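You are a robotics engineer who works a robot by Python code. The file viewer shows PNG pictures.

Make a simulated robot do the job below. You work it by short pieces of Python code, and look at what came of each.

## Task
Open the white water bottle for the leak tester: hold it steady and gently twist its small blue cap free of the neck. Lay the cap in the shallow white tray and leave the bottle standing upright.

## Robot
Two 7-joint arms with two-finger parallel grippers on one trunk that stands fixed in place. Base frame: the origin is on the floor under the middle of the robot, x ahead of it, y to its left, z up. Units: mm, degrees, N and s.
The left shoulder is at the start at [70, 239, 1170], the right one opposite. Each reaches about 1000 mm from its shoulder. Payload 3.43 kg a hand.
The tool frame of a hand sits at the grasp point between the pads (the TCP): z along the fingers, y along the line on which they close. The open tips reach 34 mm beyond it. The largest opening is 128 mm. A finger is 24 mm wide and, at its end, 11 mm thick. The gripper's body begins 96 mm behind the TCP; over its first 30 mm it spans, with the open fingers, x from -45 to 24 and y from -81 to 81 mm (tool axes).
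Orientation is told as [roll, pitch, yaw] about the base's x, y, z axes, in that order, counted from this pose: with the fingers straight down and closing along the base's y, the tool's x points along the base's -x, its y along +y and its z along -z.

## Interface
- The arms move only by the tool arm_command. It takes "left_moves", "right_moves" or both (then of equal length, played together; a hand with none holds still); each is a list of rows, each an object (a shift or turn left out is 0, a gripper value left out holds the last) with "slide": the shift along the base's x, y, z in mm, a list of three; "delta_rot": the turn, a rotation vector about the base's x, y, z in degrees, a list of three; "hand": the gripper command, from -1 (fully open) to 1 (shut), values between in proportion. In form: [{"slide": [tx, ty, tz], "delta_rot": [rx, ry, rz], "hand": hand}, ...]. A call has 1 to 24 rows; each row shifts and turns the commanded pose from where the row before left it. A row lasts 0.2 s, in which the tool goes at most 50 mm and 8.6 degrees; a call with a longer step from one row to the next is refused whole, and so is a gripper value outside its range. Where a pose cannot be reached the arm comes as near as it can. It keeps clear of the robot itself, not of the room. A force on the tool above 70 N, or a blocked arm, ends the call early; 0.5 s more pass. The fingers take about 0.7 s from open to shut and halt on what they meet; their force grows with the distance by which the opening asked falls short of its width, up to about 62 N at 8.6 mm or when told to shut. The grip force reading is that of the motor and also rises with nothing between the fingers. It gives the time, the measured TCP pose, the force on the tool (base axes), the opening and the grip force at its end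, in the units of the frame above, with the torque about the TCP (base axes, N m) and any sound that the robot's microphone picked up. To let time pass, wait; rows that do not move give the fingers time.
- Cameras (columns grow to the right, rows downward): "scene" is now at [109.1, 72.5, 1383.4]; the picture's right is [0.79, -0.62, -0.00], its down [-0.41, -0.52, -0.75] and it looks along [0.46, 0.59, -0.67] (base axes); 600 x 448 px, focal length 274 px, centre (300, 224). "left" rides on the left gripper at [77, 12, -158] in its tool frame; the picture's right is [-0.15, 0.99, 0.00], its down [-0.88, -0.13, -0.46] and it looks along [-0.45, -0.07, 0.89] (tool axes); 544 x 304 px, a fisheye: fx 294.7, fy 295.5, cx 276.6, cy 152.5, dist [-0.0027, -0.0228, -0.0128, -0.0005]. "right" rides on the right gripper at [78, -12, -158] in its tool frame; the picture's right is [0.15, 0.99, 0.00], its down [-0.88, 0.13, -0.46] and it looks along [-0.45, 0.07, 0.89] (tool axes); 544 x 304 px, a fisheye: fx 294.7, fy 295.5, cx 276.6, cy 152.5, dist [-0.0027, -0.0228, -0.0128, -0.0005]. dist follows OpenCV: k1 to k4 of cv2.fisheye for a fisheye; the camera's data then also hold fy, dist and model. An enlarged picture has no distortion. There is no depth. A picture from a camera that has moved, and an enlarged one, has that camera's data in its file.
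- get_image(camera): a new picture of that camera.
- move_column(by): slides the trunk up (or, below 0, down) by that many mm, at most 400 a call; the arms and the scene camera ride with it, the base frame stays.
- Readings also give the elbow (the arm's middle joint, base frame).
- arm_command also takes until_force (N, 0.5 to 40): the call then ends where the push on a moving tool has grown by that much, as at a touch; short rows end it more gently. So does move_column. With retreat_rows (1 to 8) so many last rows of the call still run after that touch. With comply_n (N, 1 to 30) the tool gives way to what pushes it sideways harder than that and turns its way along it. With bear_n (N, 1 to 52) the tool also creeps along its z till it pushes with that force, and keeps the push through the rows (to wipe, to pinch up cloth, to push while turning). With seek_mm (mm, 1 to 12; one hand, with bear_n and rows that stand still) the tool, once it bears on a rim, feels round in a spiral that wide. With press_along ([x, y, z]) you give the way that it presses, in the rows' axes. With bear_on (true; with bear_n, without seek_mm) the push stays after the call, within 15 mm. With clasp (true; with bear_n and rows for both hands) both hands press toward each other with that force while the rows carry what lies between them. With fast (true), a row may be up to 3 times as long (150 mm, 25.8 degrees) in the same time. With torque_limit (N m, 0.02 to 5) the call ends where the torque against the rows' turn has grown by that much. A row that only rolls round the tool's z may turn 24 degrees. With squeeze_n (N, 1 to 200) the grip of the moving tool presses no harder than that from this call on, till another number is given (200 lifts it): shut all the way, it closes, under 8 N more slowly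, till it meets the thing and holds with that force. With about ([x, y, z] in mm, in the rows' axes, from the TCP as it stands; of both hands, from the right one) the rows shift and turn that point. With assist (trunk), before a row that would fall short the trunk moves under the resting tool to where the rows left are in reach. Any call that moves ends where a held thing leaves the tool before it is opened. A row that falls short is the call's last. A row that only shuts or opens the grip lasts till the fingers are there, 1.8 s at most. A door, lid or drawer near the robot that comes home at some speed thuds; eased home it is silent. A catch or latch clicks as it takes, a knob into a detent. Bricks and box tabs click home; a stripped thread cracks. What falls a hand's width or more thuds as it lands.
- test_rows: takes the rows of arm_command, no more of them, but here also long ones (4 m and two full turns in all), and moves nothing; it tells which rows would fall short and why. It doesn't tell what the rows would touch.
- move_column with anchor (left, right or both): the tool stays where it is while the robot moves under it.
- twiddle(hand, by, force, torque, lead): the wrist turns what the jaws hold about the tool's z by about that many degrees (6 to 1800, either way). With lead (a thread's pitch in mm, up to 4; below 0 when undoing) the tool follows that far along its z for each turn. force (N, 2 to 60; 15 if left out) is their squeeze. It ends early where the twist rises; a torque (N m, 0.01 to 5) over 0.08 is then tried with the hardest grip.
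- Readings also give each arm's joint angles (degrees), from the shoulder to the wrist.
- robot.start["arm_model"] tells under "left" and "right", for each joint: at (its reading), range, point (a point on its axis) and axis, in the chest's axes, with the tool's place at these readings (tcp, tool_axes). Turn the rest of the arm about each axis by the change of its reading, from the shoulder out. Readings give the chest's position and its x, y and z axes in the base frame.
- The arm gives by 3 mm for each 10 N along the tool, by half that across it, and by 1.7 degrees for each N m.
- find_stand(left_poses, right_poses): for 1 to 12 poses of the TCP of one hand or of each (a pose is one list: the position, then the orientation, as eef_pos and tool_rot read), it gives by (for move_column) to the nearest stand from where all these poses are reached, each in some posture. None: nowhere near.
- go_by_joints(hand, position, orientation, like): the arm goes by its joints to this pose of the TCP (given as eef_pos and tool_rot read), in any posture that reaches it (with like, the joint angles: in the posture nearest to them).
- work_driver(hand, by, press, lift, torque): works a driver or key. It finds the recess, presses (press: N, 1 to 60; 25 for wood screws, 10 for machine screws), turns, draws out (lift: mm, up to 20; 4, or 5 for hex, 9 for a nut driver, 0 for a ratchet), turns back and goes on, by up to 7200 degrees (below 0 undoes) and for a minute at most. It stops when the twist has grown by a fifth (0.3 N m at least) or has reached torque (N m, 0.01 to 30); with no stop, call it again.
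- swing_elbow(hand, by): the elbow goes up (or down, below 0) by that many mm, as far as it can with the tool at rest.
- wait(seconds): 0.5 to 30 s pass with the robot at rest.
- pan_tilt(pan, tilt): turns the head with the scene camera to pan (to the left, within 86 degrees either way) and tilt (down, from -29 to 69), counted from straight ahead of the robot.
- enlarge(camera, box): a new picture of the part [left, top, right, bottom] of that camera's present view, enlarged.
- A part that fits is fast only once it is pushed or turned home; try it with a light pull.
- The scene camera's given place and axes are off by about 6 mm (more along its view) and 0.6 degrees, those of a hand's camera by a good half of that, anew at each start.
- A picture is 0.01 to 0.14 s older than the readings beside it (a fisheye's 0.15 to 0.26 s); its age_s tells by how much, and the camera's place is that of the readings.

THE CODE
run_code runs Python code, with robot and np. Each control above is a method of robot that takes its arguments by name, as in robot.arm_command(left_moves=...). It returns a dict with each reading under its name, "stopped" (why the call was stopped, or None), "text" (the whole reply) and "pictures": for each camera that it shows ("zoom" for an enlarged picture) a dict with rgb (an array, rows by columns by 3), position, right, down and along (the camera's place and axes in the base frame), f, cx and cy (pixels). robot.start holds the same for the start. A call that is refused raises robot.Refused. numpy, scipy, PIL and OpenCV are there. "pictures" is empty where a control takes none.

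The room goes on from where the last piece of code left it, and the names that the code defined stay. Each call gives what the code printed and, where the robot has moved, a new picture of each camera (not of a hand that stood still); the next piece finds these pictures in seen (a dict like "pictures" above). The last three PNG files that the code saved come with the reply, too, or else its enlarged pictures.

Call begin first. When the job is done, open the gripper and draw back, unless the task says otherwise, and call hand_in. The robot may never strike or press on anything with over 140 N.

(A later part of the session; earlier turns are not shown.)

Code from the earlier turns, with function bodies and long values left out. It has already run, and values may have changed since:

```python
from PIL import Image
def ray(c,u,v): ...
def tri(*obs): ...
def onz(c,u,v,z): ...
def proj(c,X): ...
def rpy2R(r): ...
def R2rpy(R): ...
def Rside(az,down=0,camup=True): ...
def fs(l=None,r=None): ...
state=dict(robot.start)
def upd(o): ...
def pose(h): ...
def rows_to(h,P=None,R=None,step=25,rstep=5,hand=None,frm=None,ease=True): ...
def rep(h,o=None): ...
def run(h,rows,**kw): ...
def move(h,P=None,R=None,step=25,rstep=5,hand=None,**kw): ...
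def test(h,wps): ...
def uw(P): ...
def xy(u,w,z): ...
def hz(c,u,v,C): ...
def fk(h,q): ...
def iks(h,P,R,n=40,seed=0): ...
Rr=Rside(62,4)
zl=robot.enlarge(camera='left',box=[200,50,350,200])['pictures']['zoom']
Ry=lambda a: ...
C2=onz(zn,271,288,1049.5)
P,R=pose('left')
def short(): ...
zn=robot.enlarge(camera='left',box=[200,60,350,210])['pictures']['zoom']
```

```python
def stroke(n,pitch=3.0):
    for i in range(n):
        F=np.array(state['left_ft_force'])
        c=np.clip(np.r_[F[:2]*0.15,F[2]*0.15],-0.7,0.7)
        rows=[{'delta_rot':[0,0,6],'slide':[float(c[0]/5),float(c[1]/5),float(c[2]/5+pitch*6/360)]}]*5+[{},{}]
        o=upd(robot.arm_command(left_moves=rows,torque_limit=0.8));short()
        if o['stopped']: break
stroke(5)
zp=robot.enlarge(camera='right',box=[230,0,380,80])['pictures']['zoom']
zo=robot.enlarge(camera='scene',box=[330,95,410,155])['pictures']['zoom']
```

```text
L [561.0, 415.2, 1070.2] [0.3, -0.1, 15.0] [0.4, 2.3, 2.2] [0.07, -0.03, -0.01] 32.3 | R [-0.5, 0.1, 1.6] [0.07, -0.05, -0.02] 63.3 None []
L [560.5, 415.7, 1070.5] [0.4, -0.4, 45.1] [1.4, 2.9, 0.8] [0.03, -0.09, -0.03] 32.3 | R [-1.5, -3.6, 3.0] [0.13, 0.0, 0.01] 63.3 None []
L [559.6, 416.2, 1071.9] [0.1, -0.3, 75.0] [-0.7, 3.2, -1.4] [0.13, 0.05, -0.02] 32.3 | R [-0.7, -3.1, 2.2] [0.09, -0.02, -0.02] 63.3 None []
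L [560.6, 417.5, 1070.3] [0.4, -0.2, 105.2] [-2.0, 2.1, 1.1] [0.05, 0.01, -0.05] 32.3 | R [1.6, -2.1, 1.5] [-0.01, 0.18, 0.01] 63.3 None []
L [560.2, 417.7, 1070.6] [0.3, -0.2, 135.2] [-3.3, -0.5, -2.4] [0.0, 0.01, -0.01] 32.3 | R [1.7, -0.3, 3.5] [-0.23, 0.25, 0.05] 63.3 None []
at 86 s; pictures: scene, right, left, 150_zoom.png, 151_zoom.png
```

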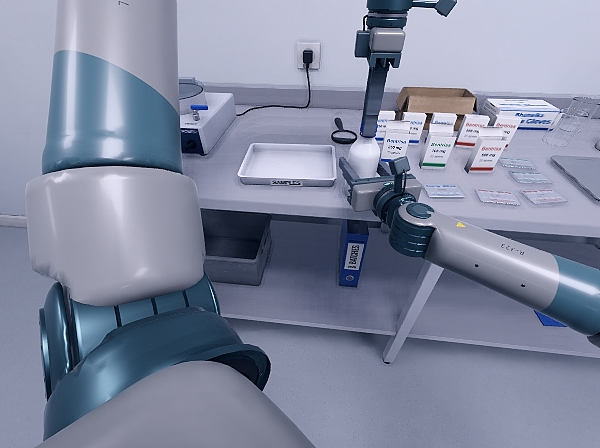

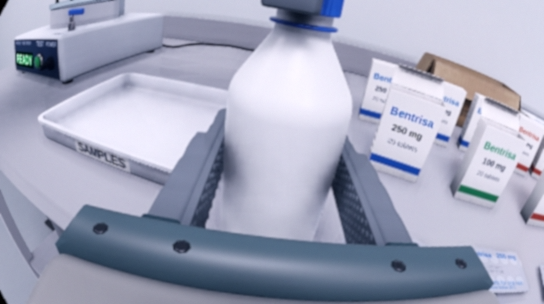

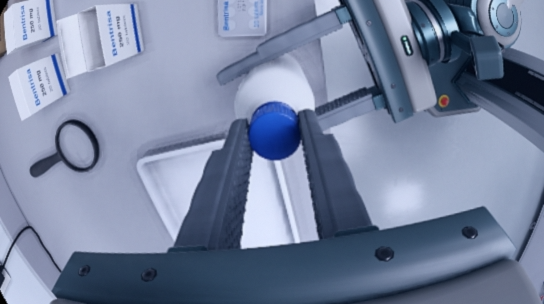

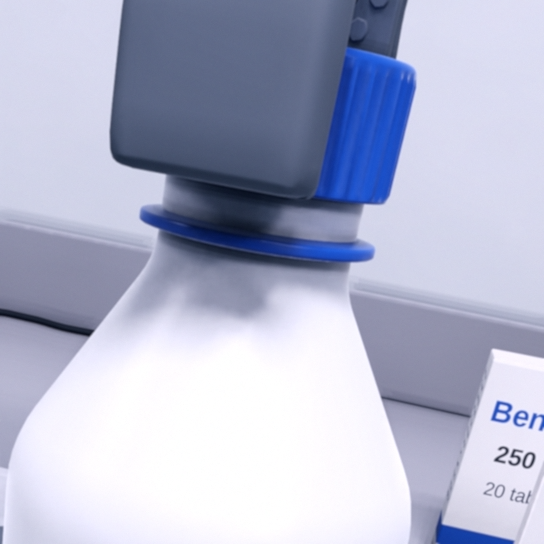

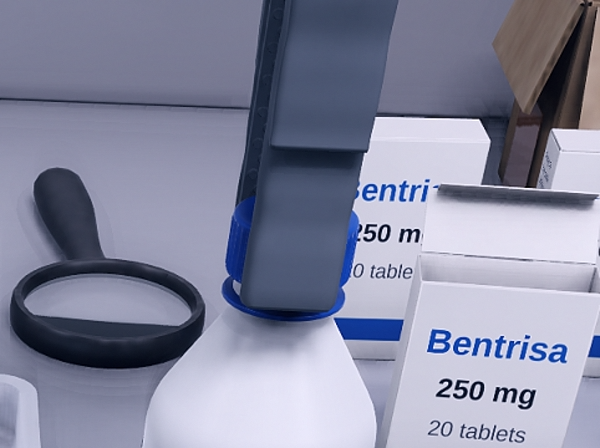

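```python
def pull():
    z0=state['left_eef_pos'][2]
    o=upd(robot.arm_command(left_moves=[{'slide':[0,0,0.6]}]*6+[{},{}],until_force=4));short()
    return o['stopped'] is None and state['left_ft_force'][2]>-2.5, z0
free,z0=pull();print(free)
```

```text
L [560.3, 417.7, 1070.7] [0.4, -0.3, 135.1] [-1.1, 0.9, -0.1] [0.03, 0.03, 0.01] 32.3 | R [0.1, 0.0, -0.4] [0.05, 0.0, 0.02] 63.3 stopped in row 6 (left hand): the force on the tool changed by as much as was asked; the commanded pose now lies on the row's line, as far along as the tool got []
False
at 88 s; pictures: scene
```

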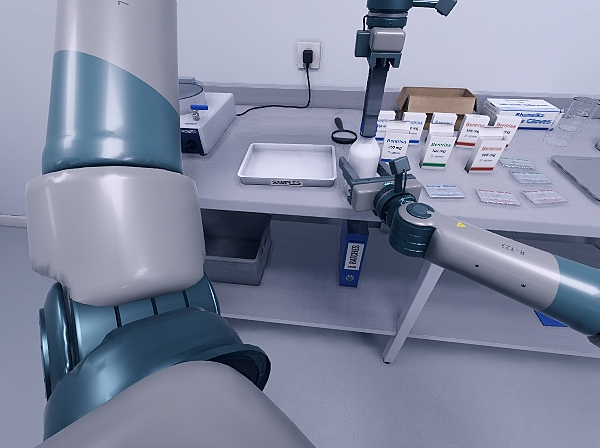

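```python
def regrip(z):
    upd(robot.arm_command(left_moves=[{'hand':0.25}]*3))
    upd(robot.arm_command(left_moves=[{'delta_rot':[0,0,-15]}]*12+[{}]))
    move('left',(560.2,416.3,z),Ry(-45))
    upd(robot.arm_command(left_moves=[{'hand':1}]*3+[{},{}],squeeze_n=18));short()
regrip(1070.7)
stroke(6,3.5)
free,z0=pull();print(free)
zp=robot.enlarge(camera='right',box=[230,0,380,80])['pictures']['zoom']
zo=robot.enlarge(camera='scene',box=[330,95,410,155])['pictures']['zoom']
```

```text
left t 92.2 pos [559.0, 416.5, 1069.9] rot [0.1, 0.1, -44.9] F [0.8, 0.4, -0.9] T [-0.02, -0.03, -0.02] w 48.4 g 0.2 J [-39.4, 126.2, 54.6, 94.3, 117.5, -95.9, -12.0] elb [257.8, 569.8, 1258.7] stop None
L [559.5, 416.1, 1070.3] [-0.1, 0.0, -44.9] [2.3, -0.1, 0.9] [0.06, -0.04, -0.02] 32.4 | R [-1.3, -1.4, -0.5] [0.02, -0.08, -0.02] 63.3 None []
L [561.0, 415.3, 1071.6] [0.1, 0.0, -15.0] [0.7, 1.5, 0.4] [0.05, -0.05, 0.01] 32.4 | R [-0.7, -0.2, -0.6] [0.08, -0.02, 0.01] 63.3 None []
L [561.0, 416.5, 1072.1] [0.0, -0.1, 15.1] [0.3, 0.3, -0.8] [0.02, -0.06, -0.05] 32.4 | R [-1.8, -0.4, -1.1] [-0.04, -0.11, 0.02] 63.5 None []
L [560.7, 416.2, 1072.0] [-0.1, -0.4, 44.9] [1.5, 0.0, 1.7] [0.03, -0.07, -0.05] 32.4 | R [-1.3, -0.4, -0.1] [-0.01, -0.12, 0.02] 63.4 None []
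L [561.2, 416.6, 1072.3] [-0.2, -0.1, 75.1] [0.9, -0.8, -0.8] [0.0, -0.03, 0.0] 32.4 | R [-1.0, 0.7, 0.1] [-0.02, -0.05, 0.03] 63.4 None []
L [561.1, 417.4, 1073.3] [0.1, 0.2, 105.1] [-0.3, -1.1, 0.0] [-0.03, -0.02, 0.03] 32.4 | R [-0.2, 1.2, 0.4] [-0.09, -0.05, -0.02] 63.4 None []
L [560.7, 415.3, 1073.0] [0.0, -0.1, 135.1] [-0.1, -0.6, -0.6] [-0.03, -0.01, 0.02] 32.4 | R [0.0, -0.6, 0.0] [-0.01, -0.03, -0.01] 63.4 None []
L [561.0, 417.9, 1076.8] [0.2, 0.1, 134.9] [0.1, 0.1, 0.2] [-0.01, -0.03, -0.02] 32.4 | R [-0.2, -0.3, 0.7] [-0.01, -0.03, -0.01] 63.4 None []
True
at 105 s; pictures: scene, left, 166_zoom.png, 167_zoom.png
```

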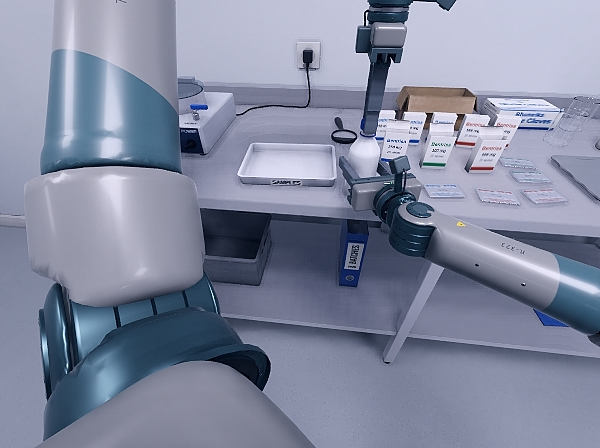

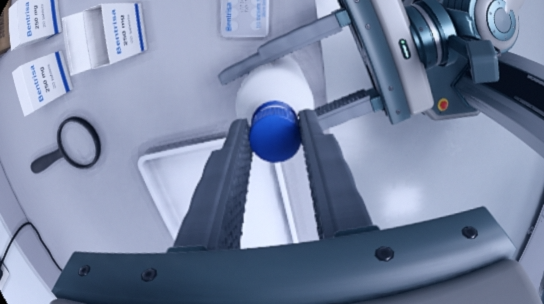

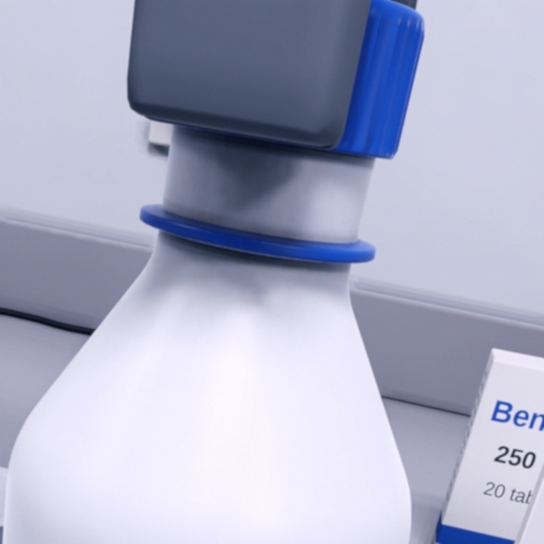

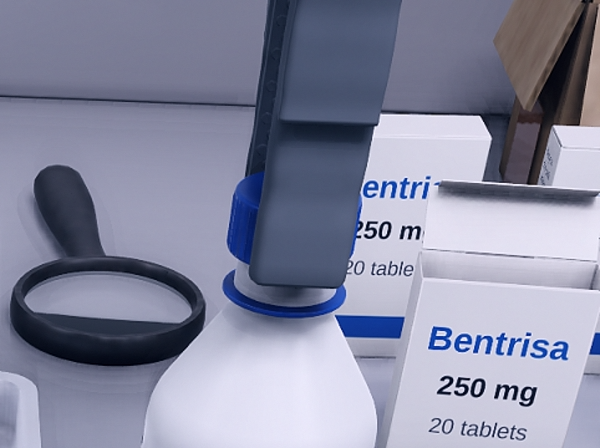

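```python
o=run('left',[{'slide':[0,0,2.5]}]*10,until_force=4)
if not o['stopped']:
    o=move('left',(560,417,1130),Ry(135),step=10)
    zo=robot.enlarge(camera='scene',box=[320,80,420,170])['pictures']['zoom']
    T=xy(-79,785,0);print(T)
    o=move('left',T+[0,0,1120],Ry(45),step=20,rstep=7)
    o=move('left',T+[0,0,990],Ry(45),step=20)
    zq=robot.enlarge(camera='scene',box=[220,100,360,200])['pictures']['zoom']
```

```text
left t 107.7 pos [560.0, 416.3, 1102.3] rot [0.2, 0.2, 134.9] F [-0.1, 0.0, 0.1] T [0.0, -0.02, 0.02] w 32.4 g 13.0 J [-24.7, 137.8, 28.9, 90.7, 132.4, -85.3, 156.5] elb [236.7, 516.3, 1347.8] stop None
left t 109.1 pos [560.2, 416.8, 1130.0] rot [-0.1, 0.0, 135.0] F [-0.1, -1.0, 0.2] T [0.0, -0.01, 0.01] w 32.4 g 13.4 J [-23.6, 139.1, 29.4, 87.7, 133.6, -88.3, 155.1] elb [229.1, 506.2, 1357.1] stop None
[499.2 610.9   0. ]
left t 112.6 pos [499.5, 611.6, 1118.0] rot [-0.2, -0.1, 45.1] F [0.4, -0.1, 0.3] T [-0.03, -0.02, -0.01] w 32.4 g 13.3 J [-19.7, 118.5, 33.4, 78.8, 114.8, -104.5, 50.2] elb [169.3, 605.6, 1260.7] stop None
left t 115.0 pos [497.5, 612.8, 990.4] rot [-0.2, -0.2, 45.1] F [0.1, -0.4, 0.2] T [0.02, 0.01, 0.02] w 32.4 g 13.7 J [-22.4, 109.7, 28.2, 91.2, 108.1, -93.5, 55.4] elb [157.7, 637.2, 1196.8] stop None
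at 115 s; pictures: scene, left, 171_zoom.png, 174_zoom.png
```

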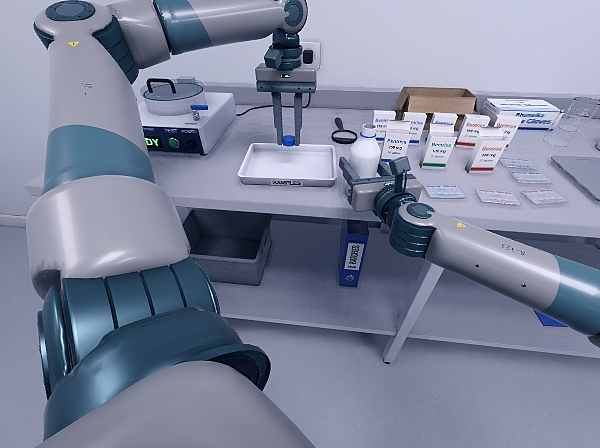

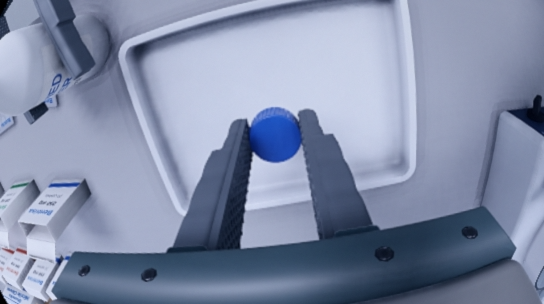

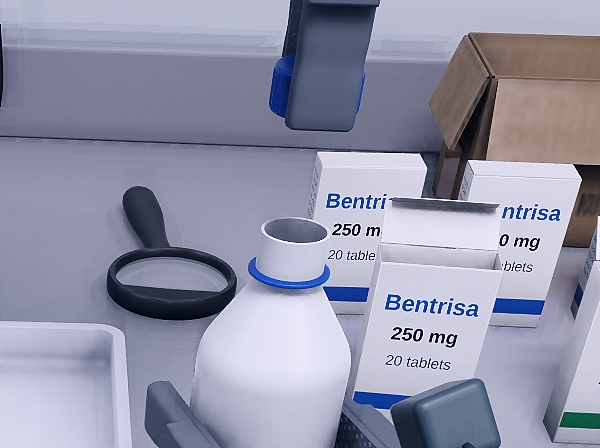

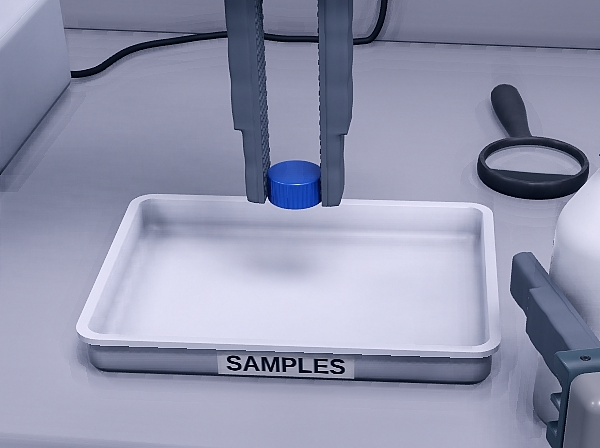

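```python
o=move('left',T+[0,0,935],Ry(45),step=10)
o=run('left',[{'slide':[0,0,-1.2]}]*22,until_force=2.5)
zq=robot.enlarge(camera='scene',box=[240,120,340,195])['pictures']['zoom']
```

```text
left t 117.0 pos [499.8, 609.4, 937.1] rot [0.2, 0.0, 45.1] F [0.6, 0.0, -0.3] T [0.05, 0.01, 0.0] w 32.4 g 13.8 J [-26.1, 108.1, 26.2, 94.1, 105.7, -88.0, 57.0] elb [159.0, 642.9, 1180.9] stop None
STOP time: 121.0
left_eef_pos: [501.3, 609.2, 917.9]
left_tool_rot: [0.1, 0.0, 45.1]
left_ft_force: [-0.6, -0.1, 1.4]
left_wrist_torque: [-0.07, -0.03, -0.01]
left_width: 32.4
left_grasp_force: 13.3
left_joint angles: [-27.5, 107.6, 25.6, 94.6, 105.0, -85.8, 57.1]
left_elbow: [162.4, 641.7, 1175.6]
right_eef_pos: [561.6, 419.9, 954.3]
right_tool_rot: [-3.2, 85.5, -120.9]
right_ft_force: [0.0, -0.1, -0.2]
right_wrist_torque: [-0.03, -0.02, -0.02]
right_width: 63.4
right_grasp_force: 30.5
right_joint angles: [82.0, -10.8, -95.0, 89.4, -5.5, -38.3, -89.5]
right_elbow: [480.7, -127.3, 1000.7]
left joints allow a turn about the tool's z of: [230.0, -150.0]
trunk travel left (down, up): [-541.0, 399.0]
chest position: [4.6, 3.2, 1060.3]
chest axes: [[1.0, -0.0001, -0.0037], [0.0001, 1.0, -0.003], [0.0037, 0.003, 1.0]]
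head pan, tilt: [51.9, 41.6]
stopped in row 18 (left hand): the force on the tool changed by as much as was asked; the commanded pose now lies on the row's line, as far along as the tool got
left t 121.0 pos [501.3, 609.2, 917.9] rot [0.1, 0.0, 45.1] F [-0.6, -0.1, 1.4] T [-0.07, -0.03, -0.01] w 32.4 g 13.3 J [-27.5, 107.6, 25.6, 94.6, 105.0, -85.8, 57.1] elb [162.4, 641.7, 1175.6] stop stopped in row 18 (left hand): the force on the tool changed by as much as was asked; the commanded pose now lies on the row's line, as far along as the tool got
at 121 s; pictures: scene, left, 178_zoom.png
```

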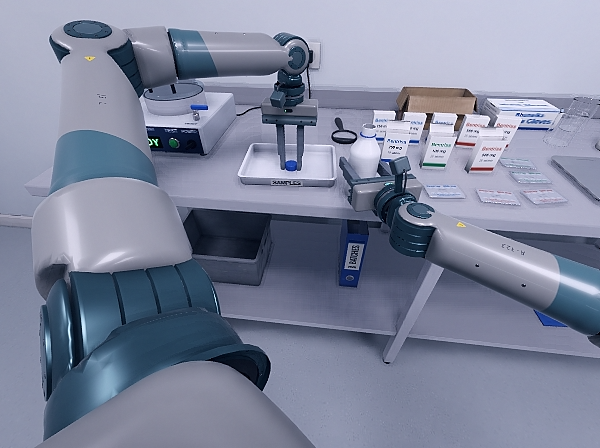

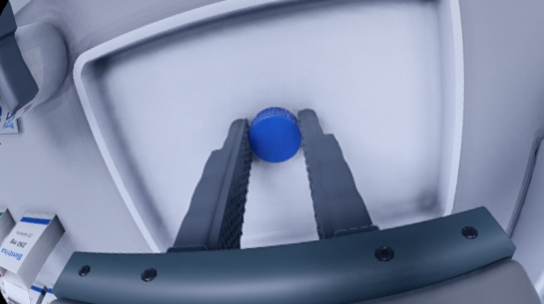

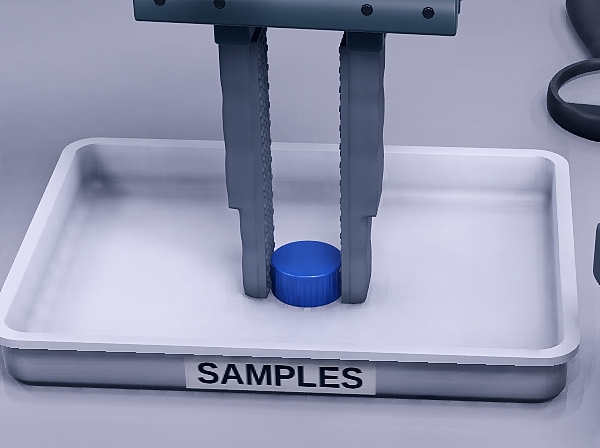

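```python
o=run('left',[{'hand':h} for h in (0.42,0.35,0.2,0.1,0.1)])
P,R=pose('left')
o=move('left',P+[0,0,200],Ry(45),step=20)
o=run('right',[{'hand':h} for h in (-0.03,-0.1,-0.2,-0.4,-0.7,-0.7)])
P,R=pose('right')
o=move('right',P-Rr[:,2]*110,Rr,step=12)
o=move('right',(520,200,1010),Rr,step=20)
o=move('left',(561,417,1120),Ry(45),step=20,hand=-0.6)
o=move('left',(561,417,1088),Ry(45),step=10)
zr=robot.enlarge(camera='left',box=[200,50,350,200])['pictures']['zoom']
zs=robot.enlarge(camera='scene',box=[230,90,420,220])['pictures']['zoom']
```

```text
left t 122.6 pos [500.6, 608.9, 918.5] rot [0.1, 0.2, 45.2] F [0.7, 0.4, -0.1] T [-0.02, -0.05, -0.01] w 57.7 g 0.0 J [-27.4, 107.5, 25.6, 94.6, 105.1, -85.9, 57.0] elb [164.3, 643.9, 1173.1] stop None
left t 125.5 pos [499.9, 609.9, 1119.1] rot [0.1, -0.1, 44.6] F [0.0, 0.0, -1.0] T [-0.02, -0.03, -0.02] w 57.7 g 0.1 J [-19.1, 119.6, 31.4, 79.0, 115.8, -103.3, 49.6] elb [170.5, 602.5, 1265.1] stop None
right t 127.9 pos [561.4, 420.0, 954.1] rot [-3.2, 85.7, -120.9] F [-0.1, 0.3, -0.3] T [0.0, 0.0, 0.0] w 109.5 g 0.1 J [81.9, -10.8, -95.0, 89.3, -5.6, -38.3, -89.5] elb [479.4, -126.8, 999.3] stop None
right t 131.0 pos [509.6, 322.5, 962.3] rot [-2.7, 86.0, -120.9] F [0.3, -0.1, -0.1] T [-0.01, -0.01, 0.03] w 109.5 g 0.0 J [82.1, 0.4, -95.6, 112.4, -6.4, -50.6, -90.2] elb [494.2, -208.9, 1000.2] stop None
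right t 133.3 pos [521.4, 199.1, 1010.8] rot [3.6, 85.8, -114.1] F [-0.5, -0.4, -0.3] T [0.02, 0.02, 0.0] w 109.5 g 0.0 J [88.5, 17.7, -94.1, 126.8, -1.0, -46.8, -90.3] elb [490.2, -337.8, 1046.8] stop None
left t 136.3 pos [562.8, 414.2, 1119.6] rot [0.3, -0.2, 45.2] F [0.1, -0.3, -0.7] T [-0.01, 0.01, -0.01] w 103.0 g 0.1 J [-28.2, 134.6, 38.3, 88.9, 127.9, -91.9, 70.1] elb [244.6, 530.3, 1328.4] stop None
left t 138.0 pos [559.8, 417.2, 1086.7] rot [-0.2, -0.1, 45.1] F [-0.4, 0.0, -0.6] T [-0.04, 0.02, -0.03] w 103.0 g 0.1 J [-29.0, 132.5, 37.1, 92.7, 126.1, -88.2, 71.4] elb [239.5, 541.8, 1313.1] stop None
at 138 s; pictures: scene, right, left, 187_zoom.png, 188_zoom.png
```

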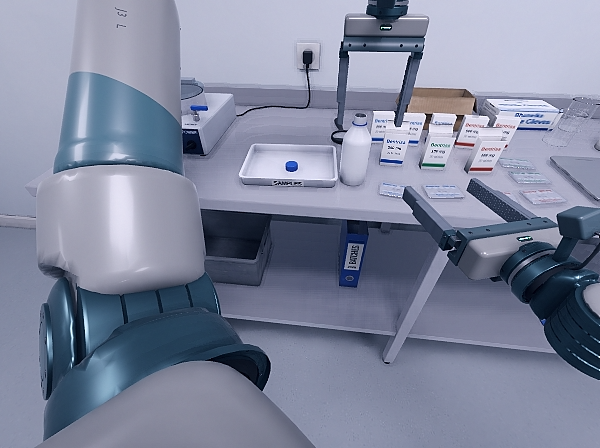

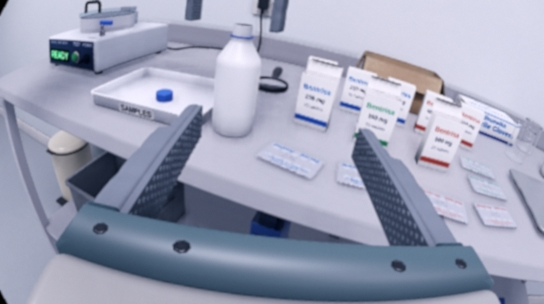

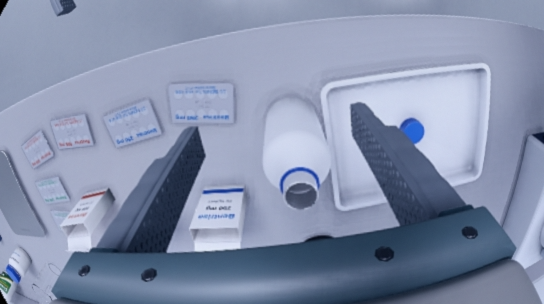

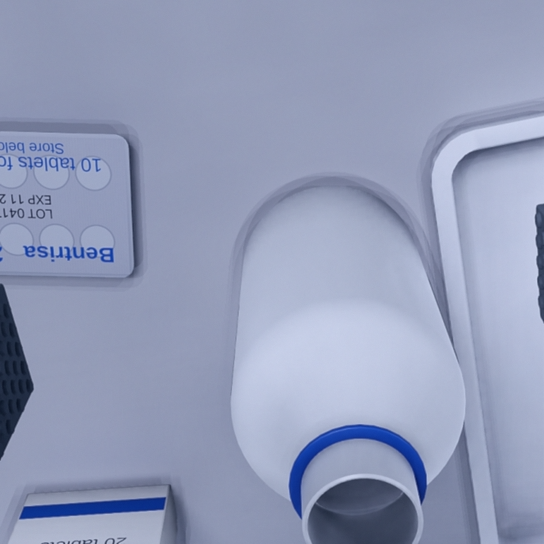

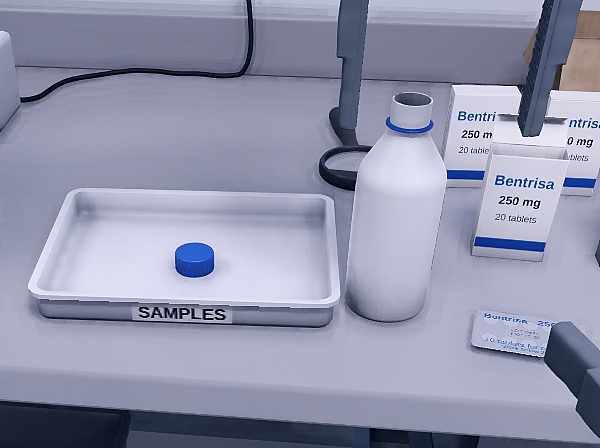

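```python
import os,glob
print(sorted(os.listdir('.'))[-40:])
print(tri((seen['left'],301,195),(zs,412,100)), onz(seen['left'],301,195,1047))
print('tray now',[uw(onz(zs,*uv,908)) for uv in [(30,291),(341,299),(333,196),(70,190)]])
print('tray before',[uw(onz(zq,*uv,908)) for uv in [(0,340),(579,357),(567,155),(70,140)]])
```

```text
['.link', '.mark', '.new', '.shown', 'a.png', 'b.png', 'now.json', 'pics', 'printed.txt']
(array([ 595.1,  471.4, 1048. ]), [1.3, 1.3]) [ 596.3  470.9 1047. ]
tray now [array([-194.7,  695.5,  908. ]), array([ 49.7, 712.5, 908. ]), array([ 39.2, 889. , 908. ]), array([-207.5,  872.8,  908. ])]
tray before [array([-192.9,  690.4,  908. ]), array([ 45.6, 705.8, 908. ]), array([ 36. , 887.1, 908. ]), array([-210.4,  874.4,  908. ])]
at 138 s; pictures: none, as the robot has not moved
```

```python
print(sorted(os.listdir('pics'))[-45:])
```

```text
['152_scene.png', '154_left.json', '154_left.png', '154_right.json', '154_right.png', '154_scene.json', '154_scene.png', '166_zoom.json', '166_zoom.png', '167_zoom.json', '167_zoom.png', '168_left.json', '168_left.png', '168_right.json', '168_right.png', '168_scene.json', '168_scene.png', '171_zoom.json', '171_zoom.png', '174_zoom.json', '174_zoom.png', '175_left.json', '175_left.png', '175_right.json', '175_right.png', '175_scene.json', '175_scene.png', '178_zoom.json', '178_zoom.png', '179_left.json', '179_left.png', '179_right.json', '179_right.png', '179_scene.json', '179_scene.png', '187_zoom.json', '187_zoom.png', '188_zoom.json', '188_zoom.png', '189_left.json', '189_left.png', '189_right.json', '189_right.png', '189_scene.json', '189_scene.png']
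at 138 s; pictures: none, as the robot has not moved
```

```python
A=np.array(Image.open('pics/179_scene.png').convert('RGB'));Bn=seen['scene']['rgb']
Image.fromarray(np.vstack([A[100:215,220:460],Bn[100:215,220:460]])).resize((1200,1150),Image.LANCZOS).save('a.png')
zt=robot.enlarge(camera='left',box=[230,70,370,230])['pictures']['zoom']
zu=robot.enlarge(camera='right',box=[140,10,330,180])['pictures']['zoom']
Image.fromarray(zt['rgb']).save('b.png');Image.fromarray(zu['rgb']).save('c.png')
print(seen['scene']['position'],seen['scene']['along']*100,zq['position'],zq['along']*100)
```

```text
[ 109.3   71.2 1275.4] [ 45.9  58.7 -66.6] [ 109.1   73.2 1274.3] [ 45.9  58.6 -66.7]
at 138 s; pictures: a.png, b.png, c.png
```

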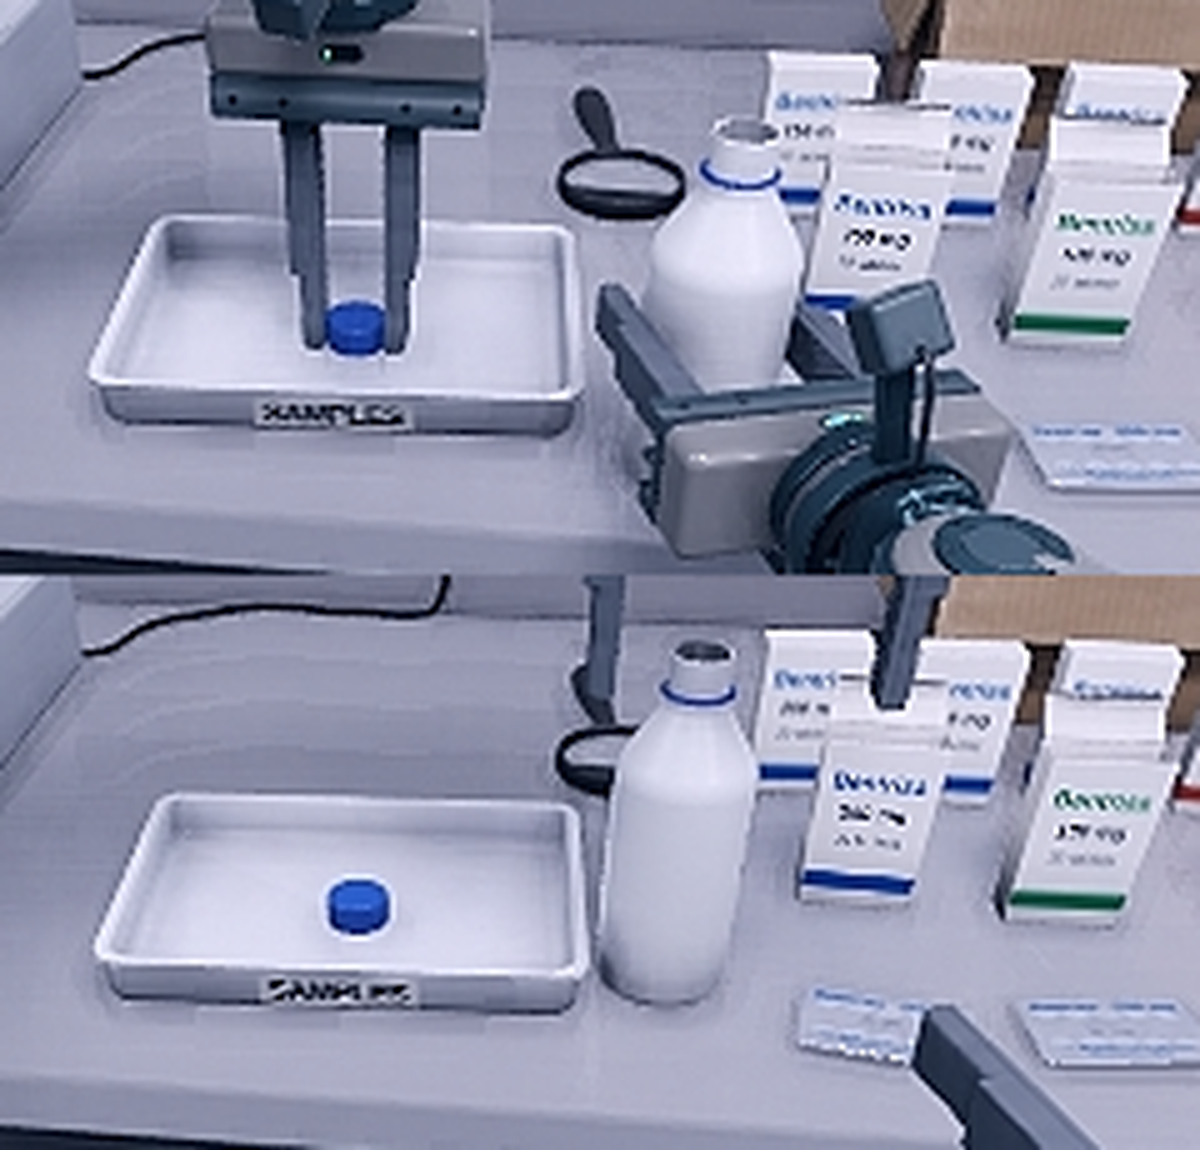

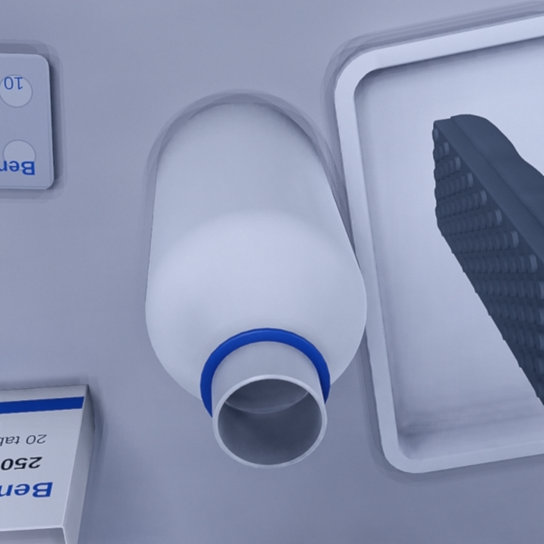

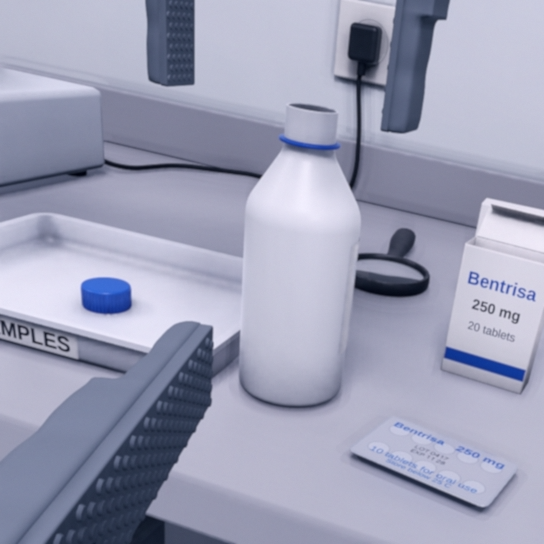

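```python
N=tri((zt,270,420),(zu,312,108),(zs,412,100));print(N)
print('base',hz(zu,240,372,N[0][:2]),hz(zu,342,380,N[0][:2]),'shoulder',hz(zu,246,212,N[0][:2]),hz(zu,361,222,N[0][:2]))
o=move('left',(595,471,1090),Ry(45),step=10,hand=-0.7)
o=upd(robot.wait(seconds=1));rep('left')
zv=robot.enlarge(camera='left',box=[200,50,350,200])['pictures']['zoom']
zw=robot.enlarge(camera='right',box=[160,0,310,150])['pictures']['zoom']
```

```text
(array([ 598.9,  474.4, 1044.3]), [1.4, 1.5, 2.4])
base [568.9 483.8 879.7] [630.7 458.7 881.1] shoulder [568.6 483.9 983.3] [630.4 458.8 986.2]
left t 140.1 pos [595.2, 470.2, 1091.4] rot [0.2, 0.5, 45.1] F [-0.4, 0.2, 0.3] T [0.01, -0.01, -0.01] w 108.7 g 0.1 J [-33.3, 133.3, 36.6, 80.0, 125.4, -91.4, 61.1] elb [260.0, 538.3, 1307.3] stop None
left t 141.1 pos [595.0, 470.3, 1091.3] rot [0.1, 0.3, 45.1] F [-0.8, -0.6, -0.8] T [0.0, 0.02, 0.03] w 108.7 g 0.0 J [-33.3, 133.3, 36.6, 80.1, 125.4, -91.4, 61.2] elb [260.0, 538.3, 1307.3] stop None
at 141 s; pictures: scene, left, 194_zoom.png, 195_zoom.png
```

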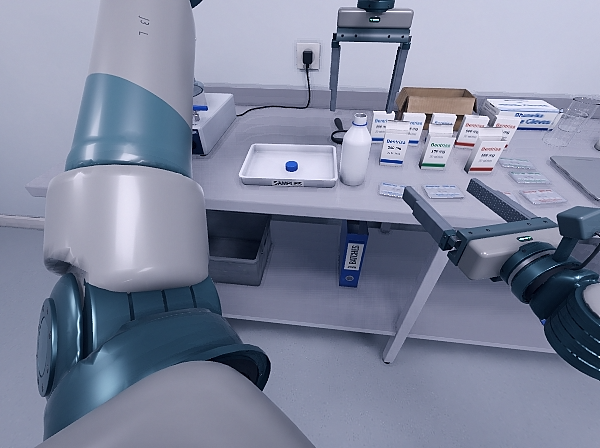

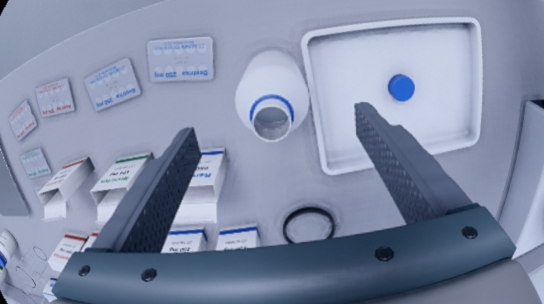

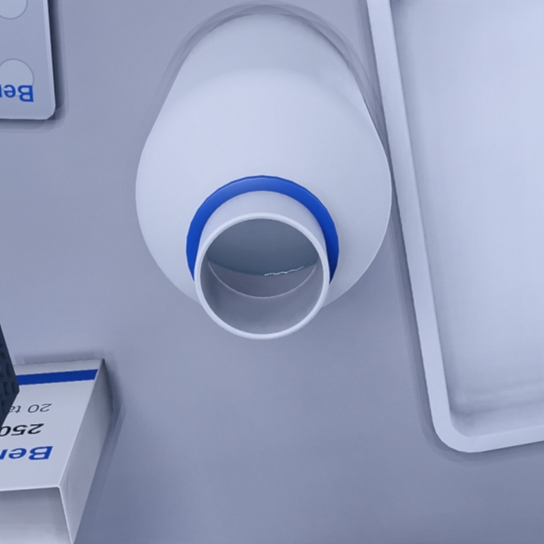

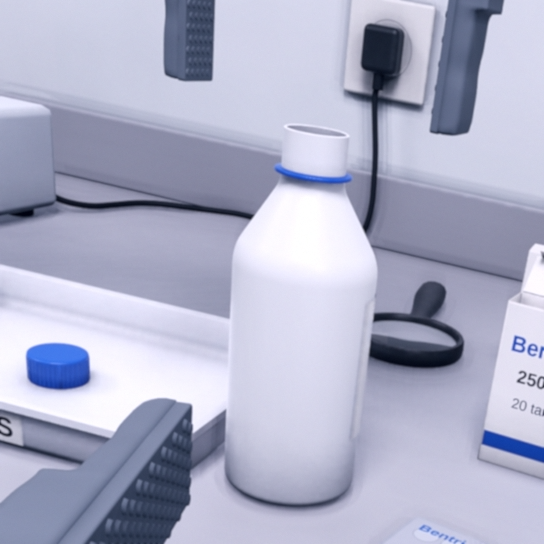

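```python
N=onz(zv,262,276,1047);print(N)
Bn=N[:2]-np.array([0.6,0.6])
o=move('left',(Bn[0],Bn[1],1070),Ry(45),step=8,hand=-0.55)
o=move('left',(Bn[0],Bn[1],976.5),Ry(45),step=10,until_force=5)
if not o['stopped']:
    o=move('left',(Bn[0],Bn[1],976.5),Ry(45))
    o=run('left',[{'hand':-0.25}]*3)
zs=robot.enlarge(camera='scene',box=[290,80,420,200])['pictures']['zoom']
zv=robot.enlarge(camera='left',box=[160,40,390,270])['pictures']['zoom']
```

```text
[ 596.6  470.4 1047. ]
left t 142.4 pos [595.1, 471.8, 1071.6] rot [-0.1, 0.1, 44.6] F [-0.3, -0.8, -0.1] T [-0.01, 0.01, -0.03] w 99.6 g 0.1 J [-34.0, 132.2, 36.1, 82.5, 124.3, -88.8, 61.8] elb [260.0, 544.4, 1299.3] stop None
left t 146.8 pos [597.6, 468.8, 975.4] rot [0.0, 0.3, 45.1] F [0.8, -0.2, -0.3] T [0.03, 0.02, 0.01] w 99.6 g 0.0 J [-39.4, 129.0, 34.0, 89.9, 119.8, -78.9, 66.0] elb [268.5, 559.8, 1263.7] stop None
left t 147.3 pos [596.8, 470.4, 975.6] rot [-0.1, -0.3, 45.2] F [0.1, 0.1, 0.0] T [-0.02, -0.01, -0.01] w 99.6 g 0.0 J [-39.0, 128.9, 33.7, 90.3, 119.3, -78.7, 66.3] elb [272.6, 562.2, 1260.6] stop None
left t 149.7 pos [596.4, 470.5, 975.8] rot [-0.1, -0.3, 45.2] F [0.3, 0.3, 0.1] T [-0.05, 0.0, -0.01] w 80.6 g 0.0 J [-38.9, 128.9, 33.7, 90.4, 119.3, -78.8, 66.3] elb [269.3, 562.2, 1266.8] stop None
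at 150 s; pictures: scene, left, 201_zoom.png, 202_zoom.png
```

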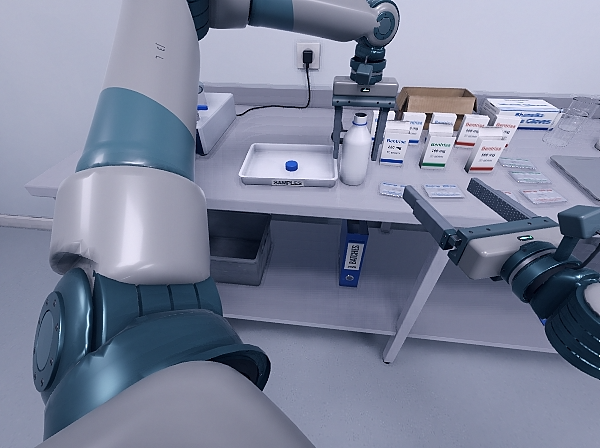

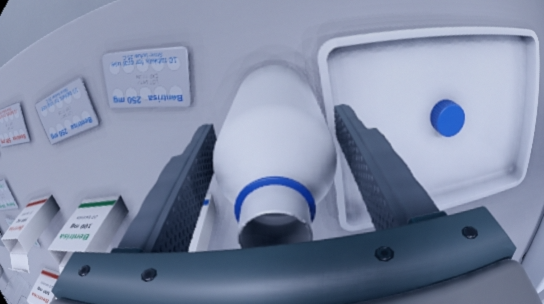

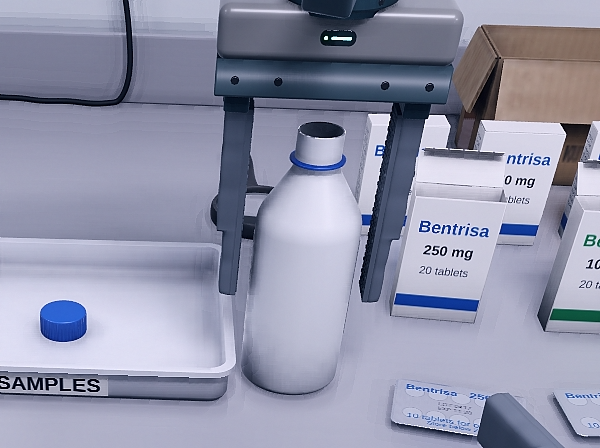

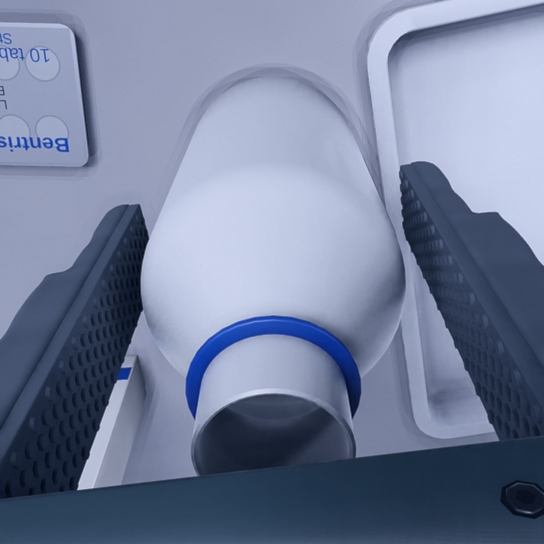

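```python
o=run('left',[{'hand':1}]*3,squeeze_n=20)
o=upd(robot.wait(seconds=0.7));rep('left')
Pp,_=pose('left')
o=move('left',(Pp[0],Pp[1],1035),Ry(45),step=6)
o=upd(robot.wait(seconds=2));rep('left')
zs=robot.enlarge(camera='scene',box=[290,80,430,215])['pictures']['zoom']
```

```text
left t 151.5 pos [596.3, 470.2, 975.8] rot [0.0, -0.3, 45.2] F [-0.3, -1.1, -0.9] T [-0.04, 0.01, -0.01] w 65.6 g 17.4 J [-38.8, 128.9, 33.6, 90.5, 119.3, -78.7, 66.4] elb [269.3, 562.2, 1266.8] stop None
left t 152.2 pos [596.3, 470.3, 975.8] rot [0.0, -0.3, 45.2] F [0.6, 0.1, 0.5] T [-0.03, 0.02, -0.01] w 65.6 g 17.5 J [-38.8, 128.9, 33.6, 90.5, 119.3, -78.7, 66.4] elb [269.3, 562.2, 1266.8] stop None
left t 155.1 pos [594.4, 470.6, 1035.2] rot [0.1, -0.4, 45.1] F [0.3, 1.4, -2.6] T [0.0, -0.02, -0.01] w 65.6 g 18.0 J [-35.1, 131.0, 34.8, 86.3, 122.5, -84.8, 64.2] elb [262.4, 552.1, 1287.4] stop None
left t 157.1 pos [594.4, 470.3, 1035.5] rot [0.1, -0.4, 45.1] F [-0.4, 0.4, -2.8] T [0.0, 0.03, 0.02] w 65.6 g 17.9 J [-35.1, 131.0, 34.8, 86.3, 122.5, -84.8, 64.2] elb [260.9, 551.9, 1290.2] stop None
at 157 s; pictures: scene, left, 208_zoom.png
```

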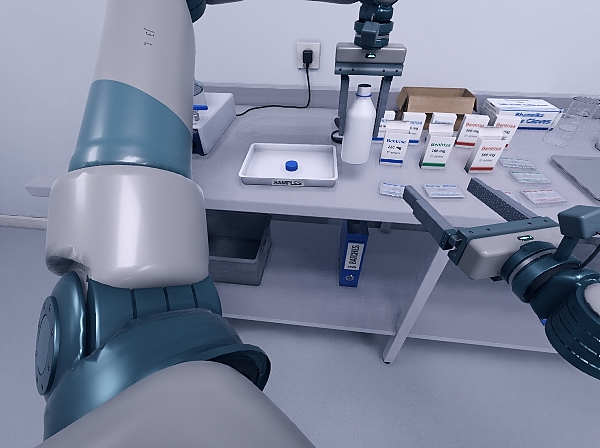

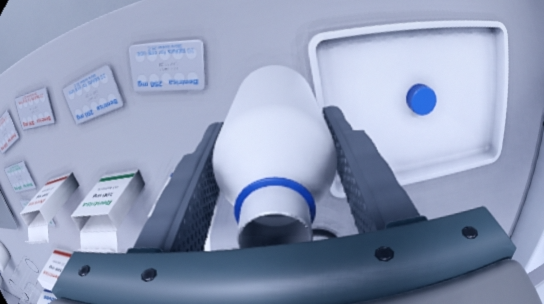

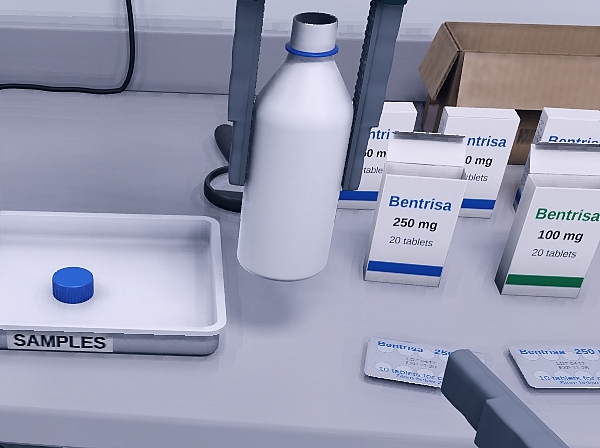

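```python
o=move('left',(590,470,1045),Ry(45),step=5)
n=40;d=np.array([319.5,715,1045])-pose('left')[0]
w=np.minimum(1,np.minimum(np.arange(1,25),np.arange(24,0,-1))/6.);w/=w.sum()
o=run('left',[{'slide':[float(x) for x in d*k]} for k in w])
o=move('left',(319.5,715,984),Ry(45),step=6)
o=upd(robot.wait(seconds=1.5));rep('left')
o=run('left',[{'slide':[0,0,-0.8]}]*16,until_force=3.5)
o=upd(robot.wait(seconds=1));rep('left')
zs=robot.enlarge(camera='scene',box=[140,70,260,190])['pictures']['zoom']
```

```text
left t 158.4 pos [591.6, 471.1, 1044.5] rot [0.0, 0.3, 44.6] F [0.3, 0.2, -2.9] T [0.03, 0.0, 0.0] w 65.6 g 17.6 J [-34.4, 130.9, 35.0, 85.8, 123.3, -86.2, 63.3] elb [258.7, 550.9, 1290.3] stop None
left t 163.6 pos [319.4, 715.0, 1044.9] rot [0.0, 0.3, 44.6] F [-0.1, -1.1, -3.0] T [-0.01, 0.02, -0.02] w 65.6 g 18.1 J [36.8, 114.5, -26.8, 93.0, 110.5, -100.8, 36.6] elb [-6.0, 633.6, 1210.8] stop None
left t 166.5 pos [319.0, 713.8, 984.9] rot [0.0, -0.1, 45.1] F [-0.2, 0.9, -2.9] T [0.03, -0.03, 0.01] w 65.6 g 17.8 J [41.3, 114.0, -38.0, 98.1, 108.3, -92.8, 38.2] elb [-13.5, 636.5, 1196.7] stop None
left t 168.0 pos [318.9, 713.7, 984.9] rot [0.0, 0.0, 45.1] F [1.1, -0.8, -2.6] T [-0.01, 0.0, -0.02] w 65.6 g 18.0 J [41.3, 114.0, -38.0, 98.0, 108.3, -92.8, 38.2] elb [-13.5, 636.5, 1196.7] stop None
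STOP time: 171.4
left_eef_pos: [318.9, 714.3, 976.2]
left_tool_rot: [0.0, -0.1, 45.1]
left_ft_force: [-0.8, 0.3, -1.4]
left_wrist_torque: [0.11, -0.06, -0.02]
left_width: 65.6
left_grasp_force: 17.5
left_joint angles: [41.6, 114.0, -39.4, 98.4, 108.0, -91.7, 38.2]
left_elbow: [-16.3, 639.6, 1194.2]
right_eef_pos: [521.4, 199.8, 1010.6]
right_tool_rot: [3.7, 85.8, -114.1]
right_ft_force: [-0.9, 0.1, 0.4]
right_wrist_torque: [0.0, 0.01, 0.03]
right_width: 109.5
right_grasp_force: 0.0
right_joint angles: [88.4, 17.7, -94.1, 126.6, -1.1, -46.7, -90.3]
right_elbow: [486.6, -339.5, 1048.1]
left joints allow a turn about the tool's z of: [210.0, -170.0]
trunk travel left (down, up): [-542.0, 398.0]
chest position: [1.6, 2.3, 1060.9]
chest axes: [[1.0, 0.0001, -0.0027], [-0.0001, 1.0, -0.0024], [0.0027, 0.0024, 1.0]]
head pan, tilt: [51.9, 41.6]
stopped in row 15 (left hand): the force on the tool changed by as much as was asked; the commanded pose now lies on the row's line, as far along as the tool got
left t 171.4 pos [318.9, 714.3, 976.2] rot [0.0, -0.1, 45.1] F [-0.8, 0.3, -1.4] T [0.11, -0.06, -0.02] w 65.6 g 17.5 J [41.6, 114.0, -39.4, 98.4, 108.0, -91.7, 38.2] elb [-16.3, 639.6, 1194.2] stop stopped in row 15 (left hand): the force on the tool changed by as much as was asked; the commanded pose now lies on the row's line, as far along as the tool got
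left t 172.4 pos [318.8, 714.0, 976.2] rot [0.1, -0.1, 45.1] F [0.7, 0.8, -1.9] T [0.04, -0.02, -0.01] w 65.6 g 18.2 J [41.6, 114.0, -39.5, 98.5, 108.0, -91.6, 38.2] elb [-16.3, 639.6, 1194.2] stop None
at 172 s; pictures: scene, left, 216_zoom.png
```

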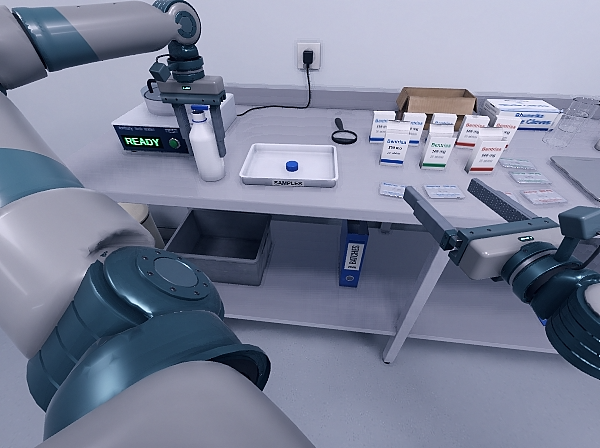

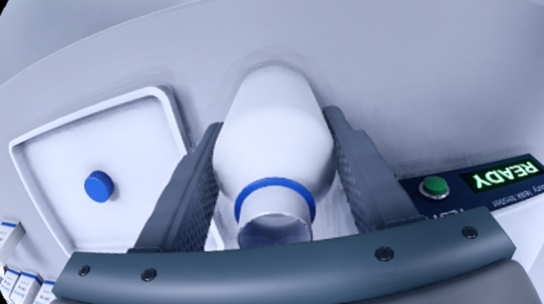

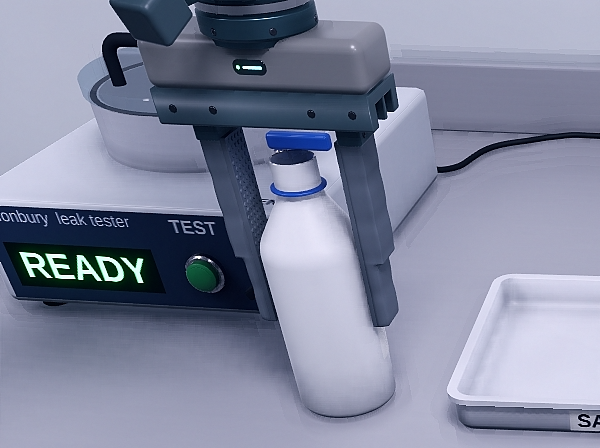

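```python
o=run('left',[{'slide':[0,0,-0.4]}]*2+[{}]*4)
o=run('left',[{'hand':h} for h in (-0.08,-0.15,-0.3,-0.5,-0.5)])
o=upd(robot.wait(seconds=2));rep('left')
zs=robot.enlarge(camera='scene',box=[140,70,260,190])['pictures']['zoom']
```

```text
left t 173.6 pos [319.6, 713.4, 975.4] rot [0.1, -0.2, 45.3] F [-0.4, 0.8, 1.4] T [0.05, -0.03, -0.02] w 65.6 g 18.1 J [41.7, 114.0, -39.5, 98.6, 107.9, -91.6, 38.3] elb [-16.3, 639.6, 1194.2] stop None
left t 175.2 pos [319.5, 713.4, 974.3] rot [0.1, 0.1, 45.3] F [0.2, 0.3, 0.3] T [0.01, 0.02, 0.01] w 95.3 g 0.0 J [41.4, 113.7, -39.3, 98.3, 108.0, -91.8, 38.2] elb [-10.9, 639.7, 1193.3] stop None
left t 177.2 pos [319.6, 713.3, 974.4] rot [0.1, 0.0, 45.3] F [0.4, -0.5, -0.4] T [0.0, 0.03, -0.01] w 95.3 g 0.0 J [41.4, 113.7, -39.3, 98.3, 108.0, -91.8, 38.2] elb [-10.9, 639.7, 1193.3] stop None
at 177 s; pictures: scene, left, 221_zoom.png
```

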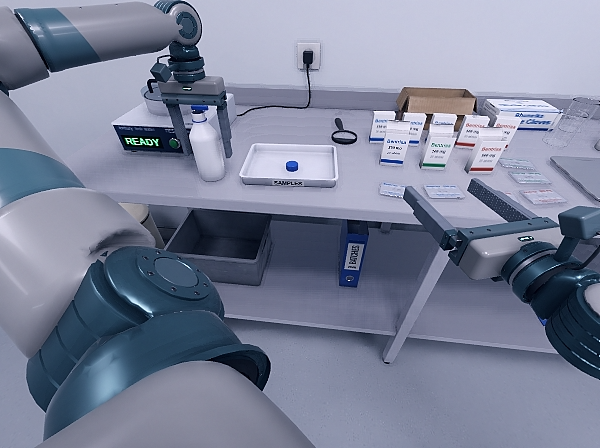

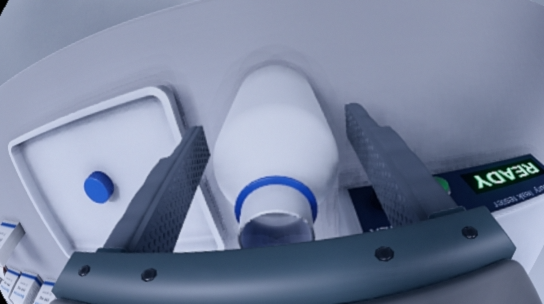

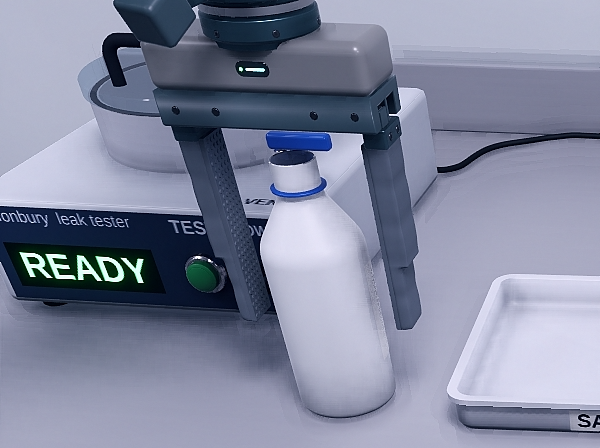

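```python
o=move('left',(319.5,713.5,1150),Ry(45),step=15)
o=move('left',(300,650,1190),Ry(45),step=20,hand=-1)
o=run('right',[{'hand':-1}]*2)
o=upd(robot.wait(seconds=3))
zs=robot.enlarge(camera='scene',box=[110,60,360,220])['pictures']['zoom']
zs2=robot.enlarge(camera='scene',box=[330,70,600,230])['pictures']['zoom']
zv=robot.enlarge(camera='left',box=[90,30,370,280])['pictures']['zoom']
```

```text
left t 180.4 pos [318.9, 711.9, 1149.8] rot [-0.4, 0.1, 45.1] F [1.3, 0.5, 0.0] T [-0.07, -0.01, -0.02] w 95.3 g 0.1 J [20.5, 126.9, -17.2, 81.5, 123.7, -101.0, 27.8] elb [12.5, 587.6, 1306.0] stop None
left t 182.2 pos [301.3, 651.3, 1190.7] rot [0.3, -0.3, 45.1] F [-0.3, 0.3, -0.6] T [0.01, -0.02, 0.01] w 127.3 g 0.1 J [23.9, 132.2, -14.5, 89.1, 128.3, -103.2, 34.4] elb [-14.8, 562.9, 1329.9] stop None
right t 182.9 pos [520.4, 199.7, 1009.5] rot [3.1, 85.7, -114.6] F [0.1, -0.3, -0.4] T [0.03, -0.02, -0.01] w 127.8 g 0.0 J [88.5, 17.8, -94.2, 126.7, -1.0, -46.7, -90.3] elb [489.4, -339.7, 1048.3] stop None
at 186 s; pictures: scene, right, left, 227_zoom.png, 228_zoom.png, 229_zoom.png
```

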